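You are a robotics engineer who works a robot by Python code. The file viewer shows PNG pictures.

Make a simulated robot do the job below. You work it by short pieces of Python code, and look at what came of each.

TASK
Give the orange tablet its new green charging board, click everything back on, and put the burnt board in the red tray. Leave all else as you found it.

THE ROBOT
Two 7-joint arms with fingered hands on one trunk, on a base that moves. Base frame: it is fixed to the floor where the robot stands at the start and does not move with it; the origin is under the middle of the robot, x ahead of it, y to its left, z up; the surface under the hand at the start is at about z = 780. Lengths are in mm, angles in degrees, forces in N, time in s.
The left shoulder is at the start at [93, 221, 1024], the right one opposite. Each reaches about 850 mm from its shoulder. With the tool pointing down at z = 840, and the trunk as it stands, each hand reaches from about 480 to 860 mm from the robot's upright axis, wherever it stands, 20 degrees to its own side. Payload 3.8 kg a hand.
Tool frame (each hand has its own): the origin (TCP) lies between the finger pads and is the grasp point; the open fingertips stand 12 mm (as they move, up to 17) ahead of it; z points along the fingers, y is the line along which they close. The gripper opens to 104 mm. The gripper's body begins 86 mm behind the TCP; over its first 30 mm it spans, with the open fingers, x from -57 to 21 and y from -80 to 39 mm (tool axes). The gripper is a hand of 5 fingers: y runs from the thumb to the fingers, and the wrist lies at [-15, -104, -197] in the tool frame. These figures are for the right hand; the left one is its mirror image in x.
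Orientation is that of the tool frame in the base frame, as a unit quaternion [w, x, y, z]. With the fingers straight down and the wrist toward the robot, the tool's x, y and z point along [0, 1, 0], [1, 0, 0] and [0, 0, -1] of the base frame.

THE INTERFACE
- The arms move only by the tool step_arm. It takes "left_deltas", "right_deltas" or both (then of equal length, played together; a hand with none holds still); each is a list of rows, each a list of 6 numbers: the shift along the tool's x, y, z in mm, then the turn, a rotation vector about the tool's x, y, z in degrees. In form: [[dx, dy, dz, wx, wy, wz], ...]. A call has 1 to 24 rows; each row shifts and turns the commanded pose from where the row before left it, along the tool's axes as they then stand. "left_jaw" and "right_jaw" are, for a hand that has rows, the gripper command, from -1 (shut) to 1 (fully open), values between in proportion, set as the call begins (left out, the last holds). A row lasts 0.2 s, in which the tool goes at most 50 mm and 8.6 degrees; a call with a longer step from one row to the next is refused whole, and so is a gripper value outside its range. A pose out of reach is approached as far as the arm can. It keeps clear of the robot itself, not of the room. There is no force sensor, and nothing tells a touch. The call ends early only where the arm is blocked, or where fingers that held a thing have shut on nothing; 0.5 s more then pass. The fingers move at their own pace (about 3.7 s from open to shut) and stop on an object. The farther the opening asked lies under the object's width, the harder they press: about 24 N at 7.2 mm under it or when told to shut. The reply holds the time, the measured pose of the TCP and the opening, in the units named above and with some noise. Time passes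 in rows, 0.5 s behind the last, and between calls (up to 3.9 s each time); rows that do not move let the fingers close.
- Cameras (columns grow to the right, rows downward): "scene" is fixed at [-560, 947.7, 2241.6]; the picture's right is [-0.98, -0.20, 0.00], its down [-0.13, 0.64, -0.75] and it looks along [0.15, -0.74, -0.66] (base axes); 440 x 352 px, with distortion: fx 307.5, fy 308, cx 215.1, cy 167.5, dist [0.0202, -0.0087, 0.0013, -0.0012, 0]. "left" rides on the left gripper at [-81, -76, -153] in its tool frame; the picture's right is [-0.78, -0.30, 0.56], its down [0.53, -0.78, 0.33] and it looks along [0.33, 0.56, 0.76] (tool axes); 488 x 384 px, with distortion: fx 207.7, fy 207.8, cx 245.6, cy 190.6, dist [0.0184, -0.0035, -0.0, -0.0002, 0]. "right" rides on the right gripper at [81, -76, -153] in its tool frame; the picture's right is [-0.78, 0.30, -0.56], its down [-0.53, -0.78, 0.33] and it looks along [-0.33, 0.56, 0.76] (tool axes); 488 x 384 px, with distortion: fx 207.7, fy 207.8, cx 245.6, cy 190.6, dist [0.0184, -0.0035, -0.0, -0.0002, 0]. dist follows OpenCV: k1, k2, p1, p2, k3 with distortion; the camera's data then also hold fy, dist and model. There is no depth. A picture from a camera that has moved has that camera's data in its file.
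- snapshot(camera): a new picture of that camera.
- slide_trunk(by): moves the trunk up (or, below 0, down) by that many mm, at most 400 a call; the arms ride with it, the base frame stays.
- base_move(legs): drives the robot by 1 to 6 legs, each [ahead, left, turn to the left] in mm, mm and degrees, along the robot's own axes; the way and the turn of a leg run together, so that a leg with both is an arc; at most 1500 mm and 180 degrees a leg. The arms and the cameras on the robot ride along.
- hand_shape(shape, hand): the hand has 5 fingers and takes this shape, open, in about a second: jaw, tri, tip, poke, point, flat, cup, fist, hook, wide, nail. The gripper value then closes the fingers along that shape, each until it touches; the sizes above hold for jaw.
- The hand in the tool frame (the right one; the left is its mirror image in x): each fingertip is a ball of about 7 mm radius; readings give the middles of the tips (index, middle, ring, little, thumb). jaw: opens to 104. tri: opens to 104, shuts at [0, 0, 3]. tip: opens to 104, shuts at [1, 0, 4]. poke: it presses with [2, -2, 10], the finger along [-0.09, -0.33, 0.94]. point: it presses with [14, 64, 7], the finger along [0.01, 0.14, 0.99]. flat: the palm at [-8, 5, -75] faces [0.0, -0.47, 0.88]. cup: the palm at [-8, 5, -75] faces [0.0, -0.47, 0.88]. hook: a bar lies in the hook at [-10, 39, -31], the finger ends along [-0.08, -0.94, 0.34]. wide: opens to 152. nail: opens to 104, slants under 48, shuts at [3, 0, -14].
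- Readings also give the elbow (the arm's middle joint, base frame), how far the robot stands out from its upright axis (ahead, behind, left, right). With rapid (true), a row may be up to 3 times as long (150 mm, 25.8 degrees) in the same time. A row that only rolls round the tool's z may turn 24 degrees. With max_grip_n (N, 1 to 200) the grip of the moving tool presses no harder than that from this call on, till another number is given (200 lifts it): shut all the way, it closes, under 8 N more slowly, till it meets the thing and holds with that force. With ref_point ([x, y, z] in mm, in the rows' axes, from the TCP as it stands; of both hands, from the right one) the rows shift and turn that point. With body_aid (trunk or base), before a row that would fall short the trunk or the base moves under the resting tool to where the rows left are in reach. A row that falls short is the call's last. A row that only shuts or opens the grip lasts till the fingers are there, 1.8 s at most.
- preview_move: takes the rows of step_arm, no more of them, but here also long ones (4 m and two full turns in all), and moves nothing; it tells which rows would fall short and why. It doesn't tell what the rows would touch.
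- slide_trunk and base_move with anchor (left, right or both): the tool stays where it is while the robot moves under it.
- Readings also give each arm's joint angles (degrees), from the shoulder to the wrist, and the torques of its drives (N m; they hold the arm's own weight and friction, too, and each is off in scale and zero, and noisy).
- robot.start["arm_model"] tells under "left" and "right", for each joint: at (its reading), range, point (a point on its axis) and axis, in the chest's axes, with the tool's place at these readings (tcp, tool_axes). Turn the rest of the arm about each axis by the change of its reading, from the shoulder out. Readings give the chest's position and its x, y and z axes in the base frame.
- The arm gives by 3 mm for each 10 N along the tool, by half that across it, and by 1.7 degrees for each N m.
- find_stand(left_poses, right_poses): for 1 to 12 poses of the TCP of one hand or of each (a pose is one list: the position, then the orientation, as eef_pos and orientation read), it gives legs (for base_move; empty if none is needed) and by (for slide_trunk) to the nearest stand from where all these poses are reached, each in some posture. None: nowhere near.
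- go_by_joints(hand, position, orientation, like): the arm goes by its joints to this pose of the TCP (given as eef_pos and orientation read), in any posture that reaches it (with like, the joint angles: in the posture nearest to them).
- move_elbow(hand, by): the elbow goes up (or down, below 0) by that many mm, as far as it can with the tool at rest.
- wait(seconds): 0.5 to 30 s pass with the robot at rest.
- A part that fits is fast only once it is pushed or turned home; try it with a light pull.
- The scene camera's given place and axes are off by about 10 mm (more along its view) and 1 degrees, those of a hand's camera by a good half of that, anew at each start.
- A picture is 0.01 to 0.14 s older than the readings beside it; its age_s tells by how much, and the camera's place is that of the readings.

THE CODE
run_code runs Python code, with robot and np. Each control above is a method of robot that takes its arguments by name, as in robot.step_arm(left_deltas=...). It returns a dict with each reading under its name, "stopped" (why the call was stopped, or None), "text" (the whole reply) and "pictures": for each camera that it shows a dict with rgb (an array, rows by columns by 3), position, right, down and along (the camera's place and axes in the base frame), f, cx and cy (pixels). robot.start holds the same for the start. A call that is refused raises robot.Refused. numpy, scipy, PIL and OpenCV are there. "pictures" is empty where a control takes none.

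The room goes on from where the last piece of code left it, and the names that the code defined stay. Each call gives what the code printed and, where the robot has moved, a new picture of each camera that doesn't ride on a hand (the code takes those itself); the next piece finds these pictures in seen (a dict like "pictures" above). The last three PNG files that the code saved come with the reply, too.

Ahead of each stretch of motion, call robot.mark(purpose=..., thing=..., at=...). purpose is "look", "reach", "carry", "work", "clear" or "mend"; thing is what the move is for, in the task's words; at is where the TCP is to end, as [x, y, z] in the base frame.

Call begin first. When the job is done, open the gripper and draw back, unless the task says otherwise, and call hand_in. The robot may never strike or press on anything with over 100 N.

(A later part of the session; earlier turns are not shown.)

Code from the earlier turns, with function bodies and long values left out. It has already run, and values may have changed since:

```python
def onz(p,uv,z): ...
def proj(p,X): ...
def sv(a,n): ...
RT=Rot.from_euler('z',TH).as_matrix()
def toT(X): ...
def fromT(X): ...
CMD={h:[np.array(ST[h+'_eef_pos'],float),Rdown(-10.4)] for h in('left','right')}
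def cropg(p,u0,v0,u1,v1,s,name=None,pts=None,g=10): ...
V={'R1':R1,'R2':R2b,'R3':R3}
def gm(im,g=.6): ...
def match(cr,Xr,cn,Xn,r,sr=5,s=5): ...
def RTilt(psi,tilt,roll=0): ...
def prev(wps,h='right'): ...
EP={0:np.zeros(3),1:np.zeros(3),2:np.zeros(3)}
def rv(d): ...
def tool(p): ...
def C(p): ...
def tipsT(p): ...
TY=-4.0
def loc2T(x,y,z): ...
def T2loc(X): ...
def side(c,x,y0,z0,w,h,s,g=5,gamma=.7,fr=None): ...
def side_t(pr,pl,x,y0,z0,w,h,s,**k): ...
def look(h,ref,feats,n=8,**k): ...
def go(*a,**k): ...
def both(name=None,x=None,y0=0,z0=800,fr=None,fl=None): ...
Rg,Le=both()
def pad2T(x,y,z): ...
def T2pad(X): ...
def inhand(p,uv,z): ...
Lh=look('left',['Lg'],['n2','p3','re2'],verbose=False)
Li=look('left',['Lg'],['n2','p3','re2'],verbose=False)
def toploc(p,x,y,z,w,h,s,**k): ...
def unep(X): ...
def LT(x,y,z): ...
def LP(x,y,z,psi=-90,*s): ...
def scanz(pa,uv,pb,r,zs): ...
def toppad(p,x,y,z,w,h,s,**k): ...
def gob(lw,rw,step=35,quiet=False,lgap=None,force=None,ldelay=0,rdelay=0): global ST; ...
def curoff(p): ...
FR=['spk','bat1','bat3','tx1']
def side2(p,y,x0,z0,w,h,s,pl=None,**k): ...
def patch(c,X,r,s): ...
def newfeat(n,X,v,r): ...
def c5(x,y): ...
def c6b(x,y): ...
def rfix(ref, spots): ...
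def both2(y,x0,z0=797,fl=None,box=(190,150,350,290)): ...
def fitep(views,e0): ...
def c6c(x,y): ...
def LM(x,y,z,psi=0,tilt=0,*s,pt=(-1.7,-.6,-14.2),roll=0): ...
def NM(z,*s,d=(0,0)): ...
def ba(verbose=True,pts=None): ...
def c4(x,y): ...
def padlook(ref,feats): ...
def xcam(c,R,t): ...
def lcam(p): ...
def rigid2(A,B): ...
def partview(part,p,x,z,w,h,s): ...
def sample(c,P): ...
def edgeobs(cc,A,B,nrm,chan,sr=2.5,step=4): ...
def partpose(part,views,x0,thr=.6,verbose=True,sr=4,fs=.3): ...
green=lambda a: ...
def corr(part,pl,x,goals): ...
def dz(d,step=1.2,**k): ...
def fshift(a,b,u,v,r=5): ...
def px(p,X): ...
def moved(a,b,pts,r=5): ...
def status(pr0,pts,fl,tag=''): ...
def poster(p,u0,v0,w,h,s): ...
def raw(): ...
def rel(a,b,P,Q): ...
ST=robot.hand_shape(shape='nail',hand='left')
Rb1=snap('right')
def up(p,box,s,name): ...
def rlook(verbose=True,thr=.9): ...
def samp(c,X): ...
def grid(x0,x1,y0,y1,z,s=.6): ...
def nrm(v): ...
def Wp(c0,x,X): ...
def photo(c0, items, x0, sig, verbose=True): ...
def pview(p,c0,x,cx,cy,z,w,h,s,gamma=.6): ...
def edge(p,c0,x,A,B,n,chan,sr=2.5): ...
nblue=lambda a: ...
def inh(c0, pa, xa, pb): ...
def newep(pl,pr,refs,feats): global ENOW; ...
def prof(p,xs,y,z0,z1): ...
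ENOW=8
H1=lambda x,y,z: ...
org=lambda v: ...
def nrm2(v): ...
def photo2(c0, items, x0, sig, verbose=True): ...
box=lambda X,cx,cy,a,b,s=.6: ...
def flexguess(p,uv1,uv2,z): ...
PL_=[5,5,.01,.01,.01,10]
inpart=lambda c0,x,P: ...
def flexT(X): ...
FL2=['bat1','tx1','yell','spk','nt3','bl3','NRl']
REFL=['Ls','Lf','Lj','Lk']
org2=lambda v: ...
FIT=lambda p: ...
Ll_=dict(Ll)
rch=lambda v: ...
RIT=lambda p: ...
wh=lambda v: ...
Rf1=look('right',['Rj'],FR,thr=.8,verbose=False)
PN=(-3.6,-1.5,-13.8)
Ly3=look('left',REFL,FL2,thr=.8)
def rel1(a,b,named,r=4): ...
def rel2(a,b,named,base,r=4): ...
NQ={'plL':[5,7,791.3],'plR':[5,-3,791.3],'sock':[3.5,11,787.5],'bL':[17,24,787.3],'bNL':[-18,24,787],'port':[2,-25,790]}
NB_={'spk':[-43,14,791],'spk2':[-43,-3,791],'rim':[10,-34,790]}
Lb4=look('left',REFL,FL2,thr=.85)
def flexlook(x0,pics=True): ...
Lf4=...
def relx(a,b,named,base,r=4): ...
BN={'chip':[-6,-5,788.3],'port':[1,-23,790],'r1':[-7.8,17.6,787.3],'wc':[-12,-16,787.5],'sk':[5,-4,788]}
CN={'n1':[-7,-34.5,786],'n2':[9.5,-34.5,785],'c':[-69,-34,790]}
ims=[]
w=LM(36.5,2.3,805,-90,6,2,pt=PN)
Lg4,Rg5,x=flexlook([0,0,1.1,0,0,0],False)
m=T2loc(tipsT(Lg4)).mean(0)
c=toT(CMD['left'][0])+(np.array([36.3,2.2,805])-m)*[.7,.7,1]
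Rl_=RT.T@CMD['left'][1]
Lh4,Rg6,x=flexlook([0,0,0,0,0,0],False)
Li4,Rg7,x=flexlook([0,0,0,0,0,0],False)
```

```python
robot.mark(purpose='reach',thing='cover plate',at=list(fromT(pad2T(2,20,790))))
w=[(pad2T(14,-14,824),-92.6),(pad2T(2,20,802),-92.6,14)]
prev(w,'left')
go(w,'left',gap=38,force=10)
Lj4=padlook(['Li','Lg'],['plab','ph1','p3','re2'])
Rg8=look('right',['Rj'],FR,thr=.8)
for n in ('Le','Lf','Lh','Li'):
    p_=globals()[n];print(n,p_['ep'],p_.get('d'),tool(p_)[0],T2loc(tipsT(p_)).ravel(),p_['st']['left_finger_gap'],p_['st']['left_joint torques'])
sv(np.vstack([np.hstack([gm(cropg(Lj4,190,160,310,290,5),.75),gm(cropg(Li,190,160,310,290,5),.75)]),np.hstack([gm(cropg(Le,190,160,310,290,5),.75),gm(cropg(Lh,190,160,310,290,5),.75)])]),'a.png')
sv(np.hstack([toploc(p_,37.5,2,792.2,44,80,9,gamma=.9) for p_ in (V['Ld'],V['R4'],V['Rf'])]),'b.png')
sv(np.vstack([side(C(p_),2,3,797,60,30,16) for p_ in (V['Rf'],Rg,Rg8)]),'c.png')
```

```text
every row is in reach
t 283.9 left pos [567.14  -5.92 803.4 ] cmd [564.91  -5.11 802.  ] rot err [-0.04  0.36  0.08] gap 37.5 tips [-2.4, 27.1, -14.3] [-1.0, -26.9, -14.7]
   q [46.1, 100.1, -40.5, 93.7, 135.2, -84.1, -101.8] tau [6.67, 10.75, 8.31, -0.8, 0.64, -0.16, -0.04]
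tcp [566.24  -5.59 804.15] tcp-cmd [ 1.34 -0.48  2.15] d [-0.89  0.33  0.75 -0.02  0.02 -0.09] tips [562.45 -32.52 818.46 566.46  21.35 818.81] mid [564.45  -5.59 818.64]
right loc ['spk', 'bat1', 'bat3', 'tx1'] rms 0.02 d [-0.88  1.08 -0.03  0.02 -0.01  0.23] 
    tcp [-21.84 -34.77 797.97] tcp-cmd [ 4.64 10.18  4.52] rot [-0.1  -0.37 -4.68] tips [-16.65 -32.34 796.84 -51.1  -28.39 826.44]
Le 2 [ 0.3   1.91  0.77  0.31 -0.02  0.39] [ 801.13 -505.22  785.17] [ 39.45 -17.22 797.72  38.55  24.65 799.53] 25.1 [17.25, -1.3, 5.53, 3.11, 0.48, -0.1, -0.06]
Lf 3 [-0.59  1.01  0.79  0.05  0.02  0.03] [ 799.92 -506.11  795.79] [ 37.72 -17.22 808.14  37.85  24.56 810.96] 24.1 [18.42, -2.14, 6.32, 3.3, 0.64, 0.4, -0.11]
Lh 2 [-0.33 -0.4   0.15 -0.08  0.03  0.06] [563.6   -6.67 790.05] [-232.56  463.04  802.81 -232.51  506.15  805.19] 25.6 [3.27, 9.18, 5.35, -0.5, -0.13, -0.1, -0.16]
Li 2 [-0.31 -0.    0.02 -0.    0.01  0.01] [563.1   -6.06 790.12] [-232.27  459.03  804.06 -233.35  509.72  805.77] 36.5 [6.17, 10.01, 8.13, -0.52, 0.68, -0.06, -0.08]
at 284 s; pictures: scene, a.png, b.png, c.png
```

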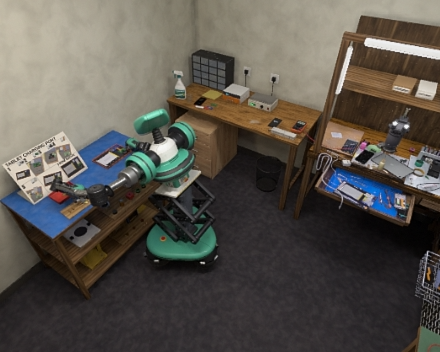

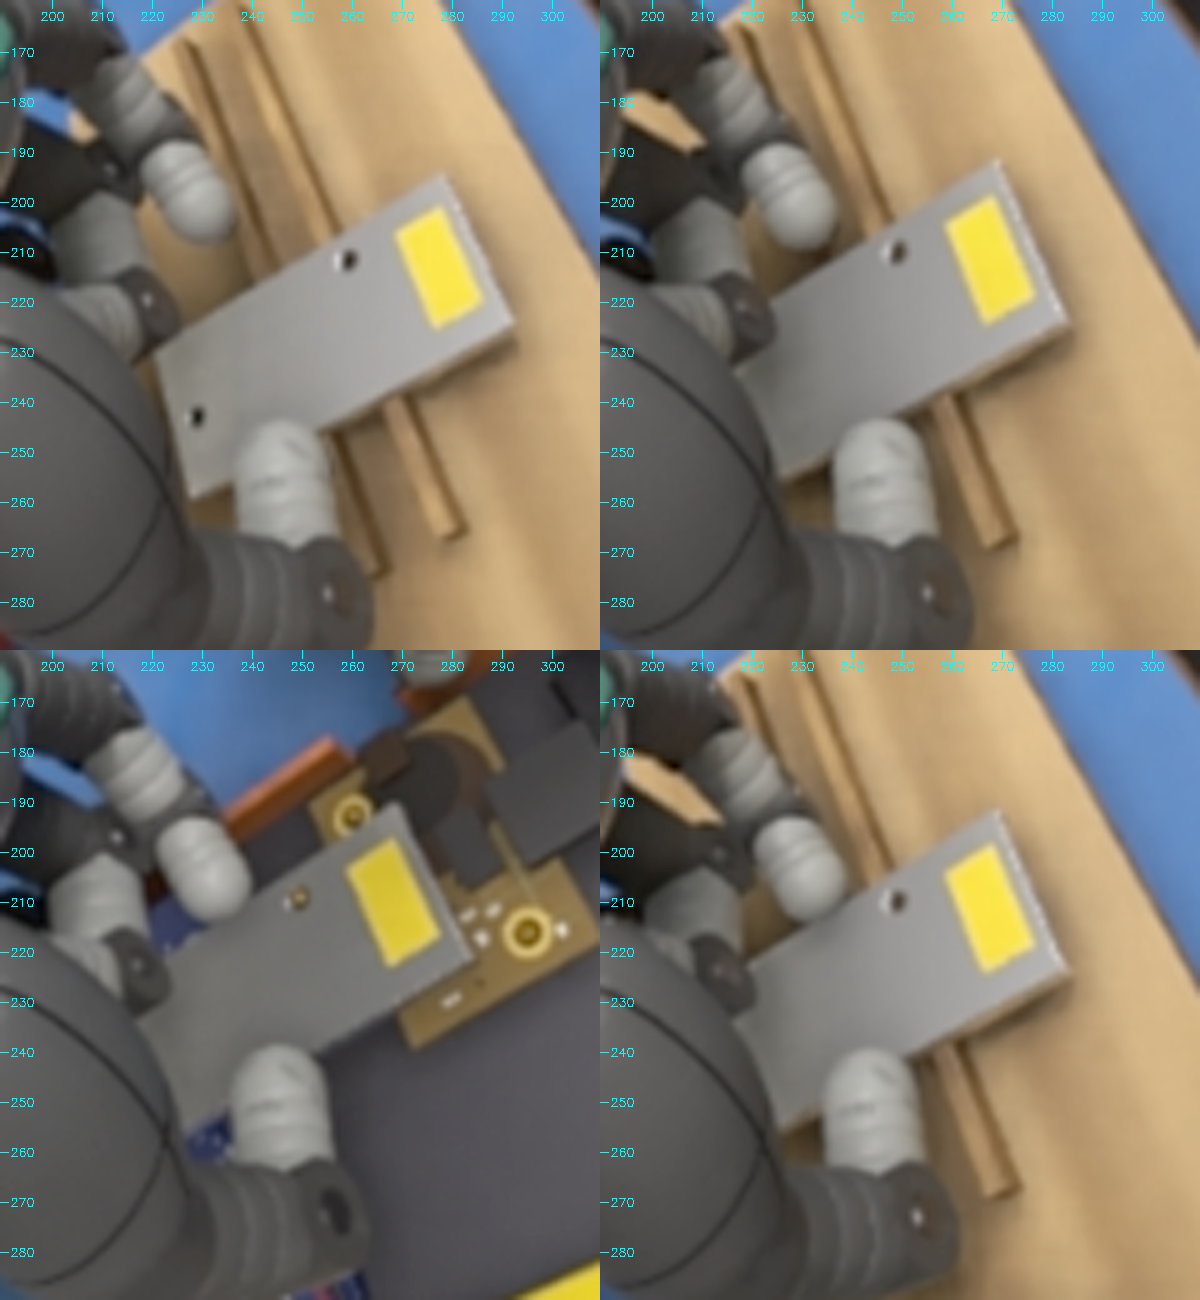

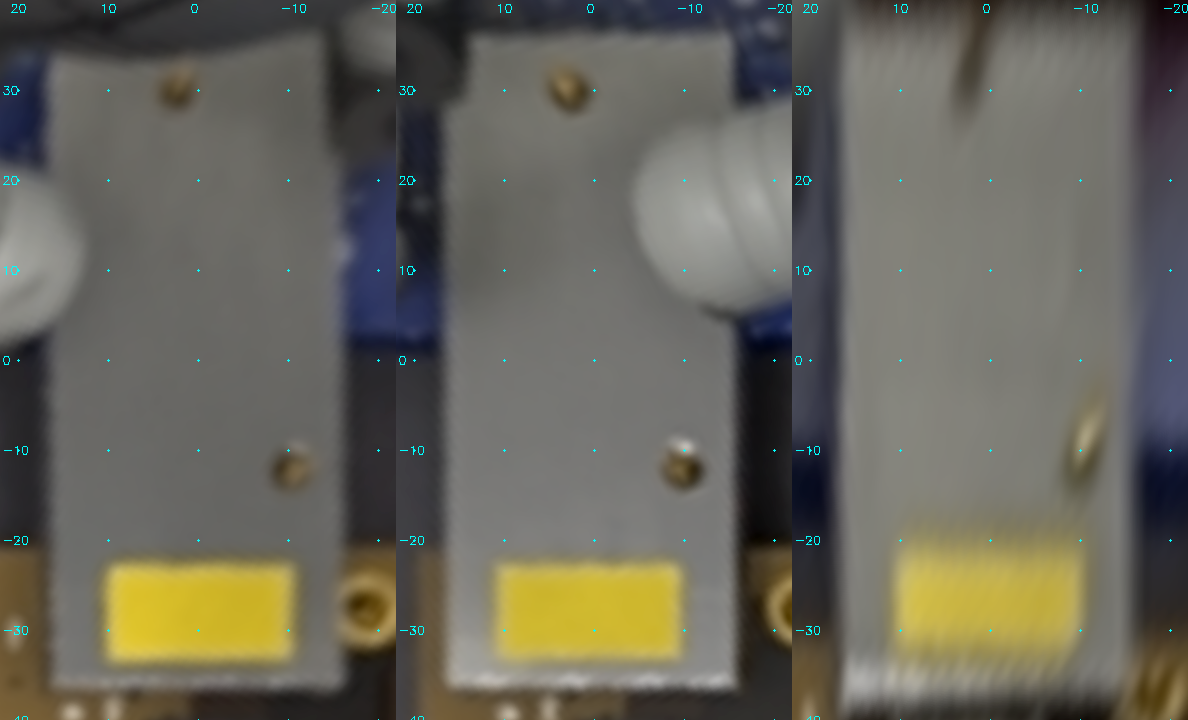

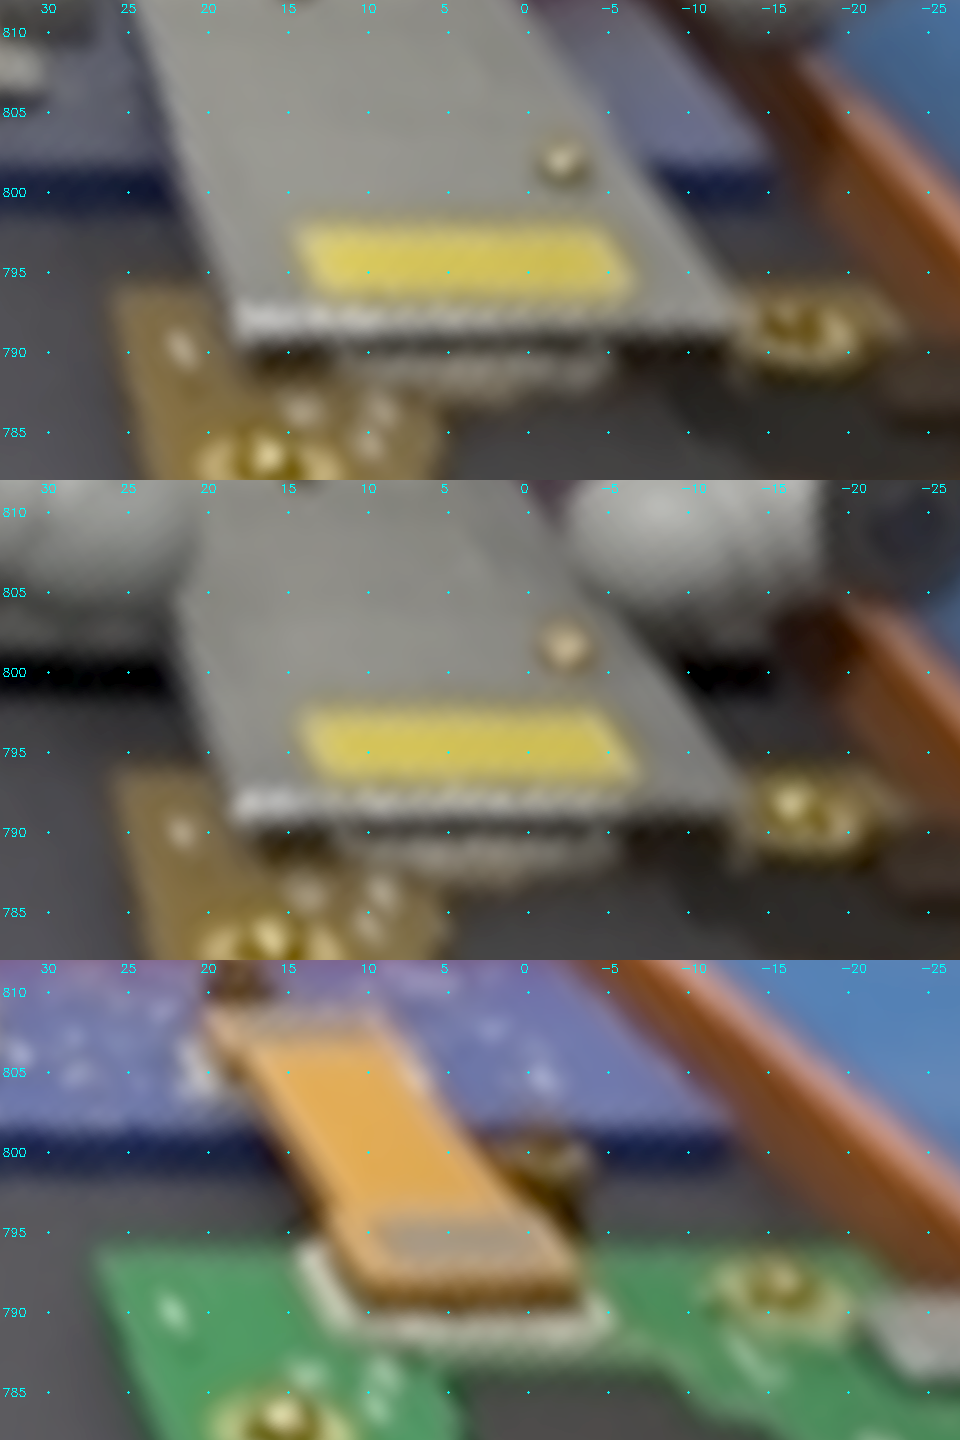

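```python
CC=np.array([37.5,2.2,792.2])
off=tool(Lj4)[0]-toT(CMD['left'][0]);m=tipsT(Lh).mean(0);m[2]=804.4;PC=np.array([-2.3,-1.5,-14.0]);Rg_=RTilt(-92.6,3)
print(Lh['st']['left_fingertips'])
tg=m-Rg_@PC-off*.8;print(tg);assert np.linalg.norm(tg-pad2T(2,20,790))<5
go([(tg+[0,0,6],Rg_,4),(tg,Rg_,2)],'left')
Lk4=padlook(['Li','Lg'],['plab','ph1','p3','re2']);print(tipsT(Lh),tipsT(Li))
sv(np.hstack([gm(cropg(Lk4,190,160,310,290,5),.75),gm(cropg(Li,190,160,310,290,5),.75)]),'a.png')
```

```text
[[-2.3, 20.3, -12.8], [9.3, -2.6, -59.3], [25.3, -3.5, -65.4], [37.3, -5.2, -70.7], [-1.2, -22.8, -15.1]]
[562.96  -7.31 788.78]
t 285.2 left pos [563.3   -6.32 790.7 ] cmd [562.96  -7.31 788.78] rot err [ 0.03 -0.17  0.21] gap 37.5 tips [-2.4, 27.1, -14.3] [-1.0, -26.9, -14.7]
   q [45.4, 98.9, -42.4, 91.8, 137.4, -84.1, -104.4] tau [5.92, 11.17, 8.05, -0.26, 0.73, -0.09, -0.09]
tcp [563.33  -6.76 790.94] tcp-cmd [0.37 0.55 2.16] d [ 0.03 -0.45  0.24  0.07 -0.    0.15] tips [559.74 -32.97 806.6  563.65  20.86 804.26] mid [561.7   -6.05 805.43]
[[560.3  -26.86 802.81]
 [563.37  16.14 805.19]] [[560.32 -30.89 804.06]
 [562.78  19.75 805.77]]
at 285 s; pictures: scene, a.png
```

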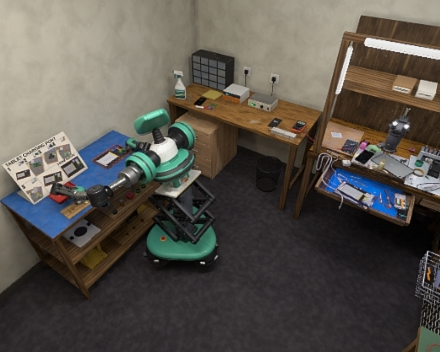

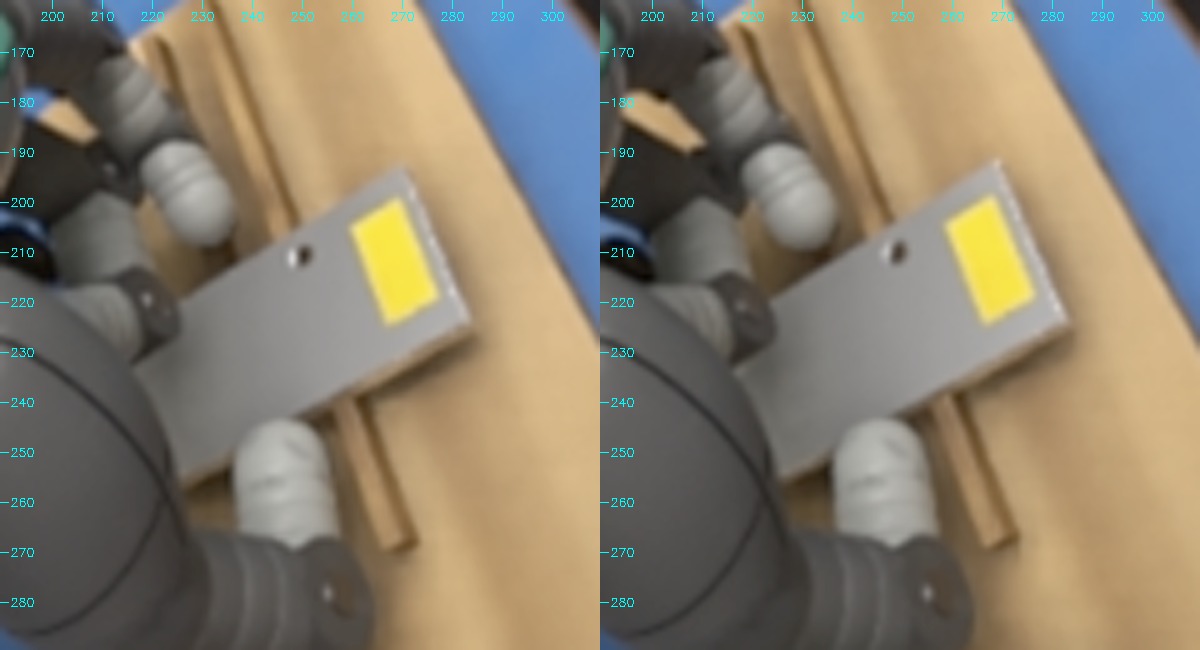

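```python
go([(tg+[0,.4,-1.3],Rg_)],'left',quiet=True)
dz(0,gap=17,force=10,hold=1)
Ll4=padlook(['Li','Lg'],['p3','re2'])
if 22<ST['left_finger_gap']<30:
    robot.mark(purpose='carry',thing='cover plate',at=list(fromT(LT(42,1.6,785))))
    dz(22,step=6)
Lm4=padlook(['Li','Lg'],['p3','re2'])
print([fshift(Ll4,Lm4,*uv,6) for uv in((268,203),(270,220),(249,211))])
sv(np.hstack([gm(cropg(Ll4,190,160,310,290,5),.75),gm(cropg(Lm4,190,160,310,290,5),.75)]),'a.png')
```

```text
t 287.4 left pos [563.65  -6.39 790.1 ] cmd [562.96  -6.91 787.48] rot err [-0.08 -0.14  0.33] gap 28.2 tips [-2.0, 22.4, -13.1] [-1.3, -21.2, -15.5]
   q [45.4, 98.7, -42.4, 91.6, 137.3, -84.2, -104.4] tau [5.91, 11.58, 7.26, -0.17, 0.67, -0.03, -0.13]
tcp [563.69  -6.4  789.77] tcp-cmd [0.73 0.51 2.29] d [ 0.04 -0.01 -0.33  0.01 -0.02  0.17] tips [560.68 -27.95 804.06 563.48  15.63 804.11] mid [562.08  -6.16 804.08]
t 288.5 left pos [564.08  -7.94 810.7 ] cmd [562.96  -6.91 809.48] rot err [ 0.03 -0.17  0.21] gap 28.2 tips [-1.6, 20.6, -13.3] [-1.3, -21.2, -15.5]
   q [46.5, 99.9, -40.9, 92.2, 138.0, -86.1, -102.8] tau [6.49, 10.84, 8.19, -0.92, 0.68, -0.2, -0.01]
tcp [563.67  -7.04 810.79] tcp-cmd [ 0.7  -0.13  1.31] d [-0.41  0.9   0.09 -0.07  0.04  0.02] tips [561.15 -26.81 825.17 563.49  14.99 825.15] mid [562.32  -5.91 825.16]
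[array([0.68, 0.51, 0.99]), array([0.68, 0.09, 0.99]), array([0.49, 0.27, 0.92])]
at 289 s; pictures: scene, a.png
```

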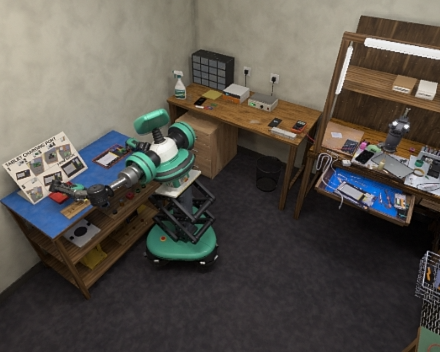

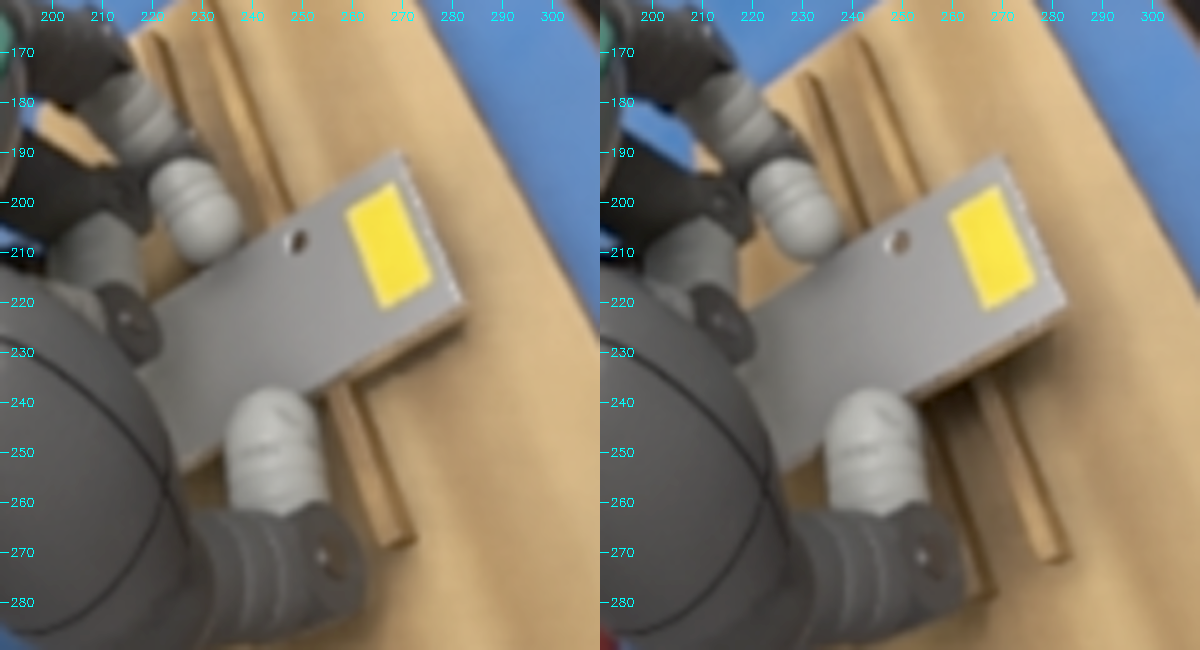

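```python
ych=lambda v:np.clip((v[:,0]+v[:,1])/2-v[:,2],0,None)
GL=grid(2.8,17,-10.5,14.5,792.2,.5);TL=ych(samp(lcam(V['Ld']),GL));TLr=ych(samp(lcam(V['Rf']),grid(1,19,-10.5,14.5,792.2,.5)));GLr=grid(1,19,-10.5,14.5,792.2,.5)
zc=799.1+tool(Lm4)[0][2]-tool(Ll4)[0][2]
a=T2loc(onz(C(Lm4),(267.7,209),zc)[0]);x0=np.r_[a-[9.5,2,792.2],0,0,1]
xch=photo2(CC,[(TL,Lm4,GL,ych)],x0,PL_)
gry=lambda a:-(a[:,0]-a[:,2])
edge(Lm4,CC,xch,[5,-13.8,792.2],[33,-13.8,792.2],[0,-1,0],gry)
print(inpart(CC,xch,T2loc(tipsT(Lm4))))
photo2(CC,[(TL,Le,GL,ych)],np.zeros(6),PL_)
# express the in-hand pose in the tablet's present frame
Lm4b=dict(Lm4);Lm4b['ep']=ENOW;xc8=inh(CC,Lm4,xch,Lm4b);print(xc8)
COV={'c':CC}
w=corr(COV,Lm4b,xc8,[(xc8[0]+25,xc8[1]-45,xc8[2]+6,0,0,-2,28),(-16,30,28,0,0,0,35),(0,0,10,0,0,0,12)])
print(w[-1][0]);assert np.linalg.norm(w[-1][0]-LT(41.5,2,793.5))<5
prev(w,'left');go(w,'left')
def covlook(x0,pics=True):
    pl=look('left',REFL,FL2,thr=.85,verbose=False);pr=look('right',['Rj'],FR,thr=.8,verbose=False)
    xr=inh(CC,Lm4,xch,pl);print('rigid',xr)
    x=photo2(CC,[(TL,pl,GL,ych)],xr if x0 is None else np.array(x0,float),PL_,False);x=photo2(CC,[(TL,pl,GL,ych),(TLr,pr,GLr,ych)],x,[5,5,3,3,.01,10]);print('  tips',T2loc(tipsT(pl)).ravel(),'d',pl['d'])
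    if pics:
        sv(np.hstack([toploc(pl,37.5,2,792.2+x[2],44,80,9,gamma=.9),toploc(V['Ld'],37.5,2,792.2,44,80,9,gamma=.9),toploc(pr,37.5,2,792.2+x[2],44,80,9,gamma=.9)]),'b.png')
        sv(np.vstack([side(C(pr),2,3,803,60,40,16),side(C(V['Rf']),2,3,803,60,40,16)]),'a.png')
    return pl,pr,x
Ln4,Rg9,x=covlook(None)
```

```text
offset [-272.19  481.1    27.92] rot [ 0.  -0.   0.1] ncc [0.997] sd [0.1  0.61 0.01 0.01 0.01 1.21]
edge at -14.05 yaw -1.68 n 10 sd 0.09
[[ 40.43 -17.95 797.25]
 [ 39.92  23.9  797.23]]
offset [0.33 0.46 0.  ] rot [ 0.  -0.   0.4] ncc [0.999] sd [0.1  0.57 0.01 0.01 0.01 1.13]
[-223.97  504.69   27.92    0.     -0.     -4.42]
[ 791.5  -509.24  791.56]
every row is in reach
t 292.9 left pos [ 791.71 -508.64  792.9 ] cmd [ 791.5  -509.24  791.56] rot err [ 0.08 -0.05  0.18] gap 28.2 tips [-1.6, 20.6, -13.3] [-1.3, -21.2, -15.5]
   q [84.5, 11.0, -56.0, 61.2, 85.9, -76.0, -49.4] tau [16.77, -2.4, 6.27, 4.45, 0.5, 0.62, -0.04]
rigid [-1.96  1.99 10.18  0.21 -0.06  0.18]
offset [-1.5   1.24  8.55] rot [-0.29 -0.06  0.34] ncc [0.998, 0.992] sd [0.12 0.54 0.08 0.59 0.01 1.1 ]
  tips [ 38.53 -15.97 807.35  37.9   25.89 807.48] d [-1.47  1.29  0.15  0.08  0.08  0.16]
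at 293 s; pictures: scene, b.png, a.png
```

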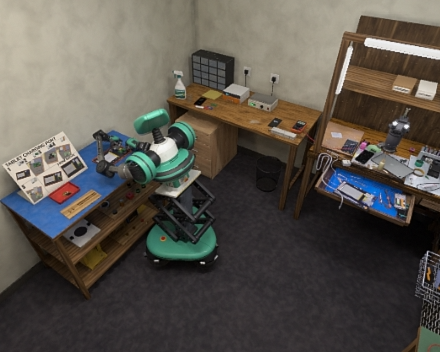

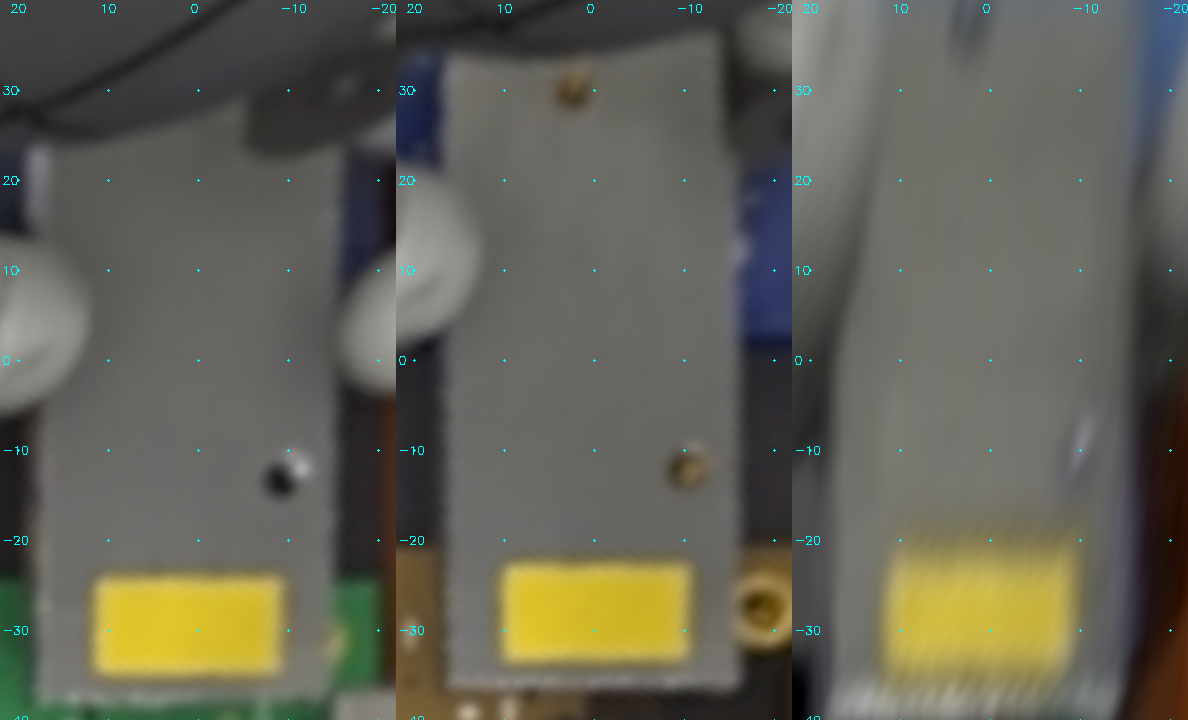

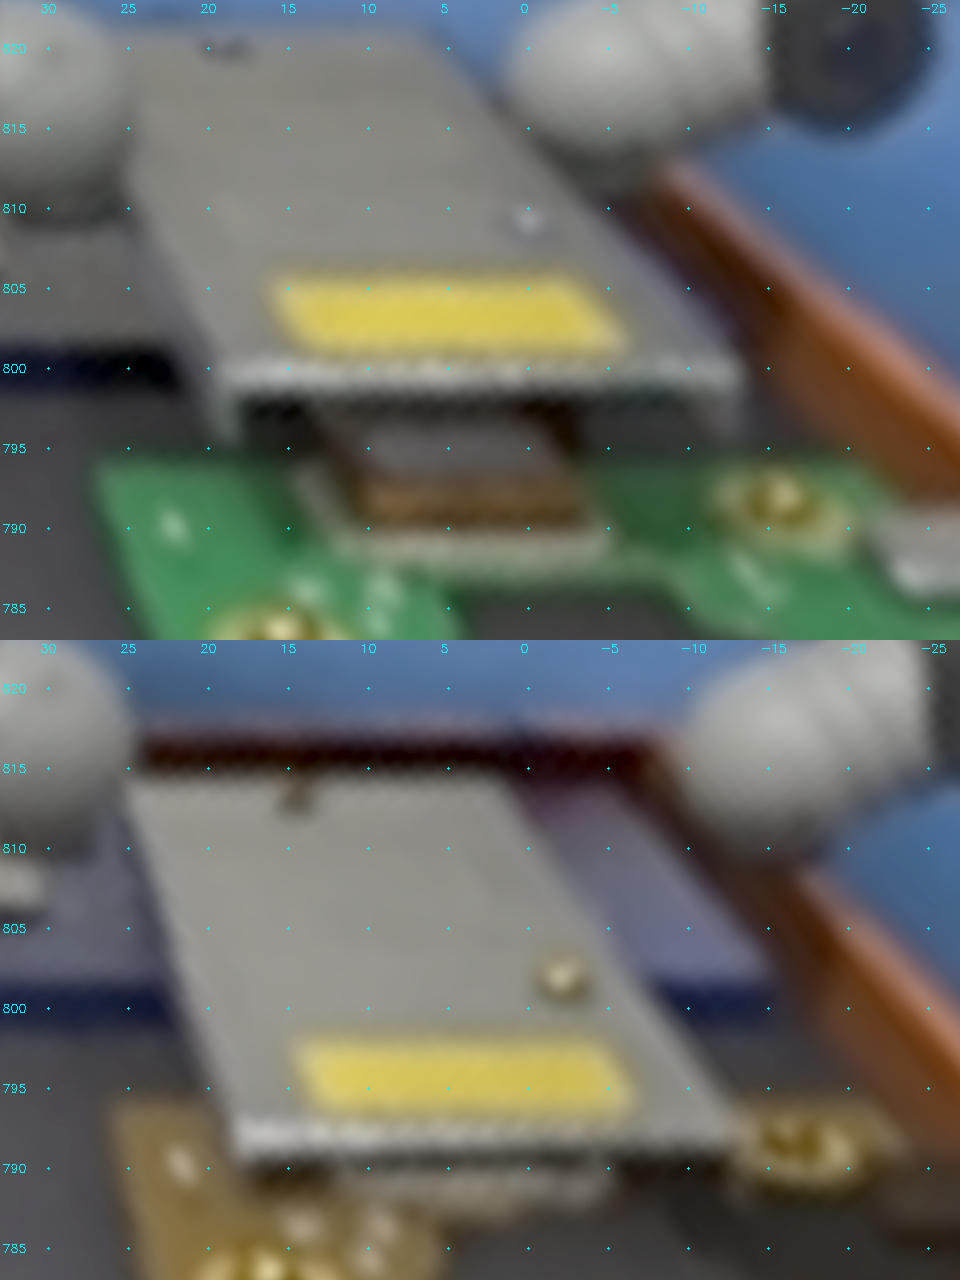

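```python
def pcam(p,c0,x):
    c0=np.array(c0,float);R=rv(x[3:]);return xcam(lcam(p),R.T,c0-R.T@(c0+x[:3]))
a=T2loc(onz(C(Lj4),(277.3,213),799.1)[0]);xp=photo2(CC,[(TL,Lj4,GL,ych)],np.r_[a-[9.5,2,792.2],0,0,-1],PL_)
for _ in range(2):
    e=edge(Lj4,CC,xp,[5,-13.8,792.2],[68,-13.8,792.2],[0,-1,0],gry);xp[5]+=e[1];xp=photo2(CC,[(TL,Lj4,GL,ych)],xp,[5,5,.01,.01,.01,.01])
lum=lambda a:a.mean(1)
edge(V['Ld'],CC,np.zeros(6),[22,-13.8,792.2],[58,-13.8,792.2],[0,-1,0],lambda a:a[:,1])
sv(np.hstack([pview(Lj4,CC,xp,37.5,2,792.2,44,80,12,1),toploc(V['Ld'],37.5,2,792.2,44,80,12,gamma=.9)]),'b.png')
xg=np.array([-1.5,1.2,9.55,0,-2,0]);P_=np.array([[67.3,4.7,792.2],[25.3,-7.8,792.2],[73.3,-13.8,792.2],[1.8,-13.8,792.2],[1.8,18.2,792.2],[73.3,18.2,792.2]])
sv(np.hstack([cropg(Rg9,185,160,245,225,10,pts=proj(pcam(Rg9,CC,xg),P_)),cropg(V['Rf'],185,165,245,230,10,pts=proj(lcam(V['Rf']),P_))]),'a.png')
```

```text
offset [-271.52  482.75    6.9 ] rot [ 0.    0.   -0.74] ncc [0.997] sd [0.1  0.61 0.01 0.01 0.01 1.21]
edge at -13.91 yaw 0.06 n 21 sd 0.23
offset [-271.52  482.78    6.9 ] rot [ 0.   -0.   -0.68] ncc [0.997] sd [0.1  0.15 0.01 0.01 0.01 0.01]
edge at -13.94 yaw 0.10 n 21 sd 0.21
offset [-271.52  482.83    6.9 ] rot [ 0.   -0.   -0.59] ncc [0.997] sd [0.1  0.15 0.01 0.01 0.01 0.01]
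edge at -14.12 yaw 0.08 n 13 sd 0.24
at 293 s; pictures: b.png, a.png
```

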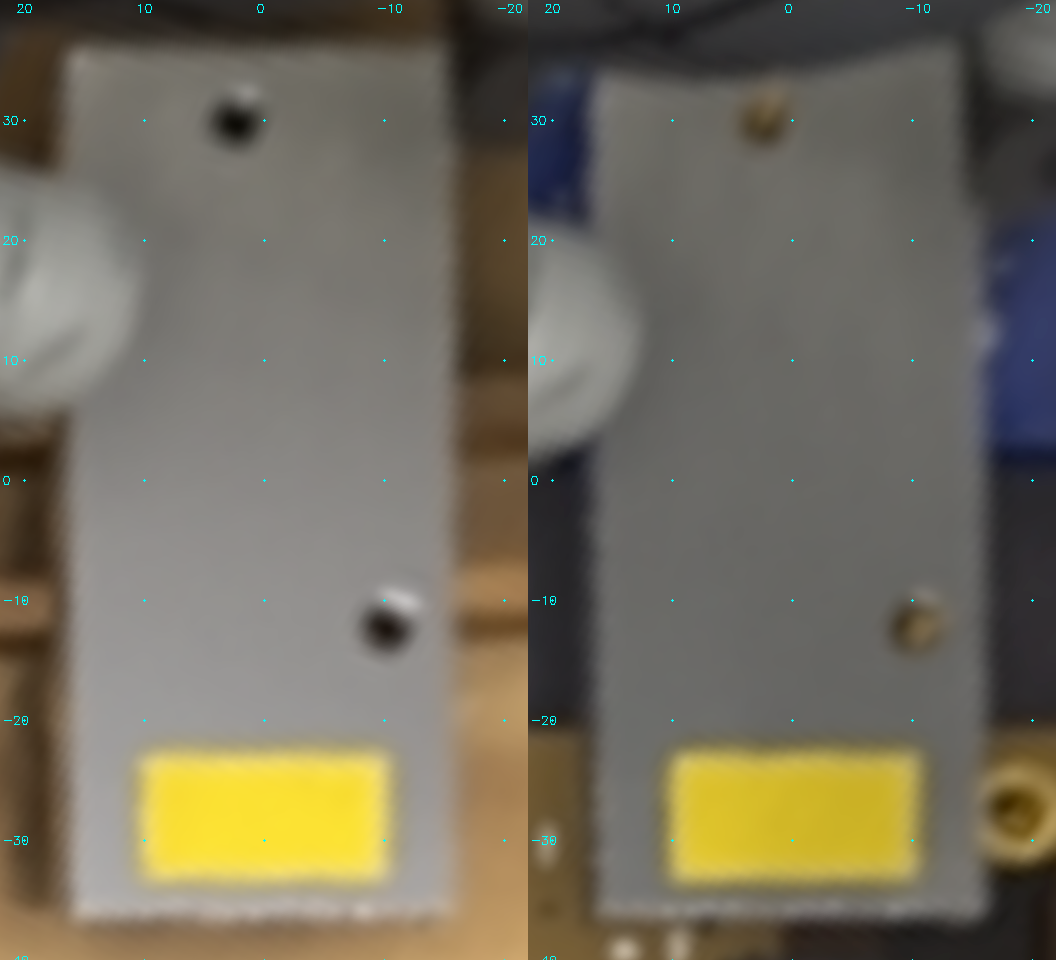

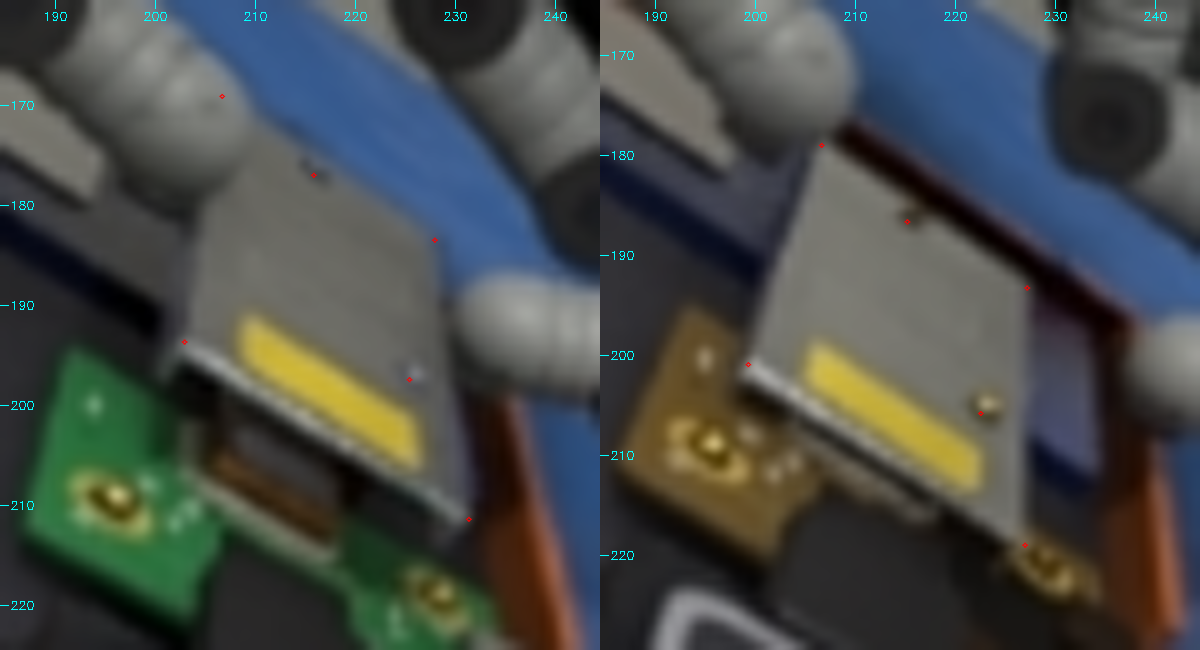

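```python
xg=photo2(CC,[(TL,Ln4,GL,ych),(TLr,Rg9,GLr,ych)],xg,[5,5,3,3,.01,.01])
e=edge(Ln4,CC,xg,[20,-13.8,792.2],[32,-13.8,792.2],[0,-1,0],lambda a:a[:,1]);e2=edge(Ln4,CC,xg,[49,-13.8,792.2],[58,-13.8,792.2],[0,-1,0],lambda a:a[:,1])
edge(V['Ld'],CC,np.zeros(6),[20,-13.8,792.2],[32,-13.8,792.2],[0,-1,0],lambda a:a[:,1]);edge(V['Ld'],CC,np.zeros(6),[52,-13.8,792.2],[58,-13.8,792.2],[0,-1,0],lambda a:a[:,1])
def farhole(pr,x,uv):
    c=pcam(pr,CC,x);X=np.array([67.3,4.7,792.2]);u0,uy,uz=proj(c,[X,X+[0,1,0],X+[0,0,1]]);return np.linalg.inv(np.c_[uy-u0,uz-u0])@(np.array(uv)-u0)
print('far hole dy,dz',farhole(Rg9,xg,(215.9,176.7)))
print('far pin in present right view',farhole(Rg8,np.zeros(6),px(Rg8,[67.3,4.7,792.2])))
P_=np.array([[67.3,4.7,792.2],[25.3,-7.8,792.2],[67.3,4.7,787.2]])
sv(np.hstack([side(C(Rg8),67.3,4.7,791,20,16,25),side(C(Rg8),25.3,-7.8,791,20,16,25)]),'c.png')
xe=xg.copy();xe[5]=np.clip(np.degrees((e2[0]-e[0])/27.5),-1,1)*.5;print(xe);Lcv=Ln4;xcv=xe.copy()
go(corr(COV,Ln4,xe,[(0,0,6,0,0,0,2.2),(0,0,3.6,0,0,0,1.3)]),'left')
Lo4,Rh0,x=covlook([0,0,3.6,0,0,0]);print(inh(CC,Lcv,xcv,Lo4))
```

```text
offset [-1.51  1.07  9.47] rot [-0.33 -2.    0.  ] ncc [0.998, 0.997] sd [0.12 0.12 0.08 0.57 0.01 0.01]
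edge at -13.87 yaw 0.42 n 5 sd 0.04
edge at -13.80 yaw -1.33 n 4 sd 0.03
edge at -14.13 yaw 0.80 n 5 sd 0.03
edge at -13.95 yaw 4.40 n 3 sd 0.11
far hole dy,dz [0.35 0.46]
far pin in present right view [-0.36  0.03]
[-1.51  1.07  9.47 -0.33 -2.    0.07]
t 294.0 left pos [ 792.73 -511.36  787.4 ] cmd [ 792.72 -510.26  785.58] rot err [-0.01  0.26  0.28] gap 28.2 tips [-1.6, 20.6, -13.3] [-1.3, -21.2, -15.5]
   q [85.3, 8.8, -56.0, 56.7, 86.4, -76.9, -50.8] tau [17.93, -1.89, 6.35, 4.21, 0.58, 0.58, -0.08]
rigid [ 1.42 -0.65  4.54  0.45  1.63  0.13]
offset [ 1.8  -1.46  3.85] rot [-0.04 -0.   -0.11] ncc [0.998, 0.996] sd [0.12 0.54 0.08 0.6  0.01 1.11]
  tips [ 42.04 -18.63 801.55  41.45  23.22 801.87] d [ 0.64  1.43 -0.1   0.09  0.09  0.27]
[ 1.85 -1.56  3.81 -0.09 -0.31  0.03]
at 294 s; pictures: scene, c.png, b.png, a.png
```

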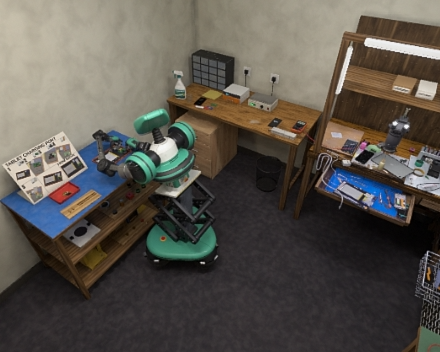

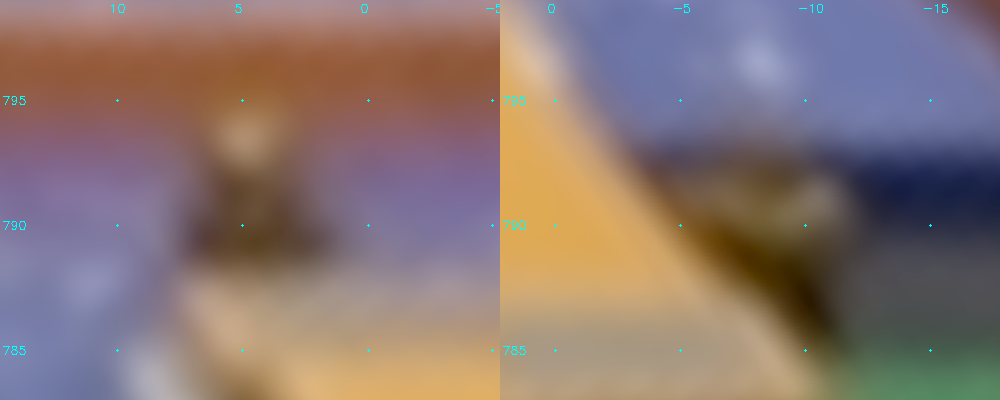

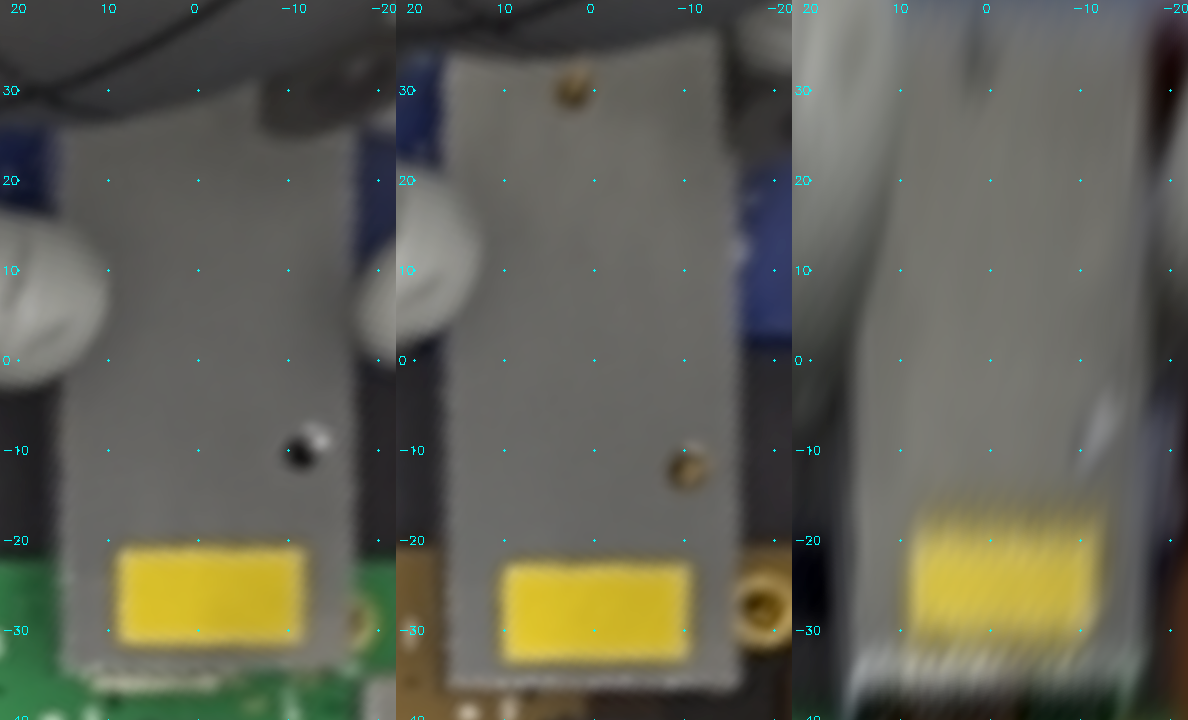

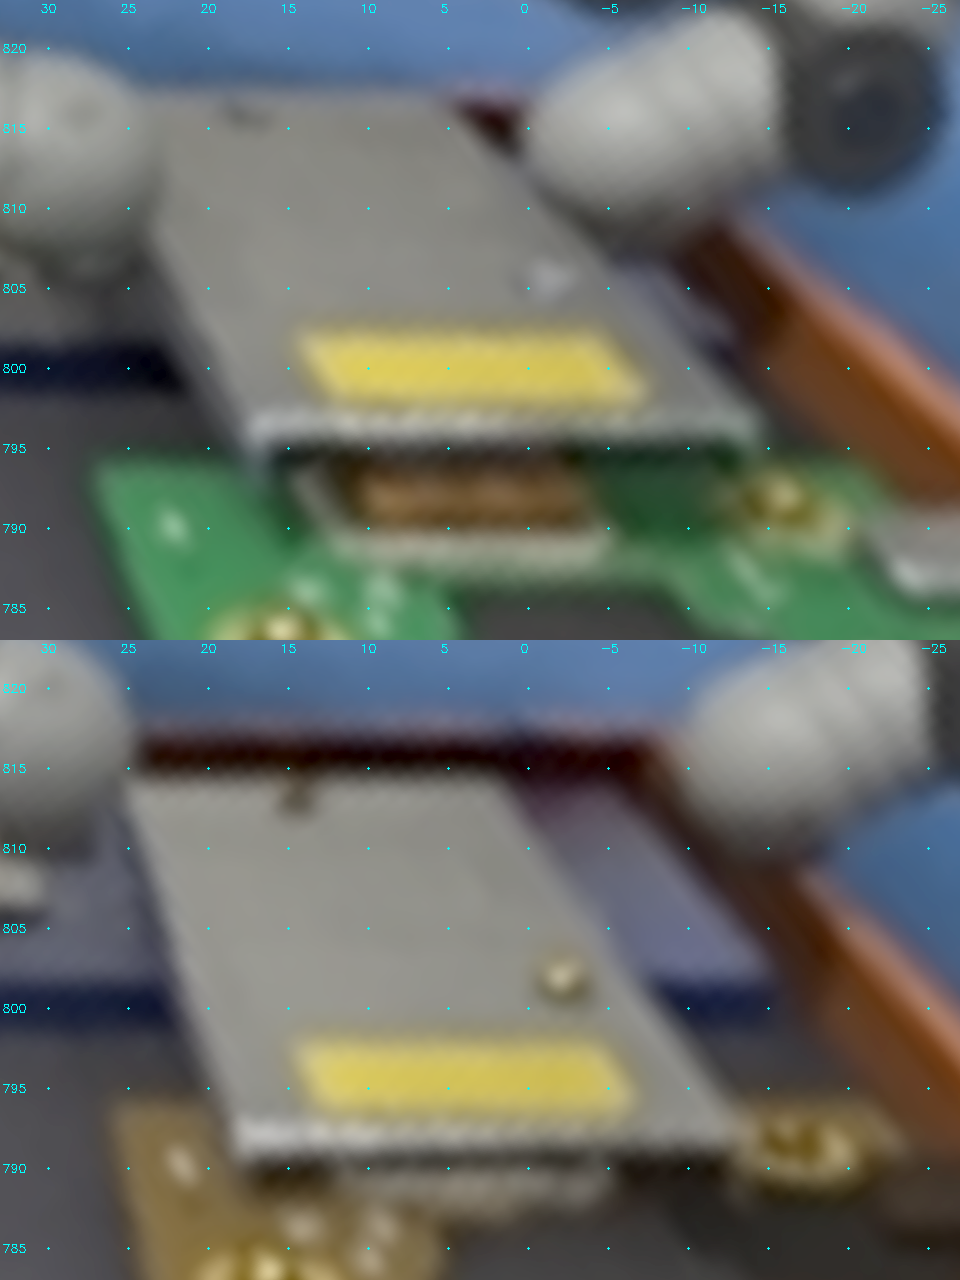

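```python
Rl_=RT.T@CMD['left'][1];Q_=rv([0,0,TY-EP[ENOW][2]])
go([(toT(CMD['left'][0])+Q_@[-1.1,1.0,-.4],Rl_)],'left',step=.8)
Lp4,Rh1,x=covlook([0,0,3.4,0,0,0]);print(inh(CC,Lcv,xcv,Lp4))
```

```text
t 294.9 left pos [ 791.78 -509.05  784.7 ] cmd [ 791.61 -509.27  785.18] rot err [0.1  0.24 0.17] gap 28.2 tips [-2.1, 22.3, -13.8] [-1.3, -21.2, -15.5]
   q [84.8, 9.5, -56.0, 57.8, 86.4, -76.9, -50.4] tau [17.43, -1.11, 6.43, 4.51, 0.57, 0.41, -0.02]
rigid [-0.56  1.67  3.5   0.6   1.66  0.45]
offset [-0.03  0.45  2.41] rot [-0.03 -0.    0.09] ncc [0.998, 0.998] sd [0.12 0.55 0.08 0.61 0.01 1.12]
  tips [ 39.73 -18.   801.04  39.35  25.54 800.89] d [-0.42  1.47  1.55  0.13  0.1   0.48]
[-0.13  0.76  2.77  0.06 -0.28  0.34]
at 295 s; pictures: scene, b.png, a.png
```

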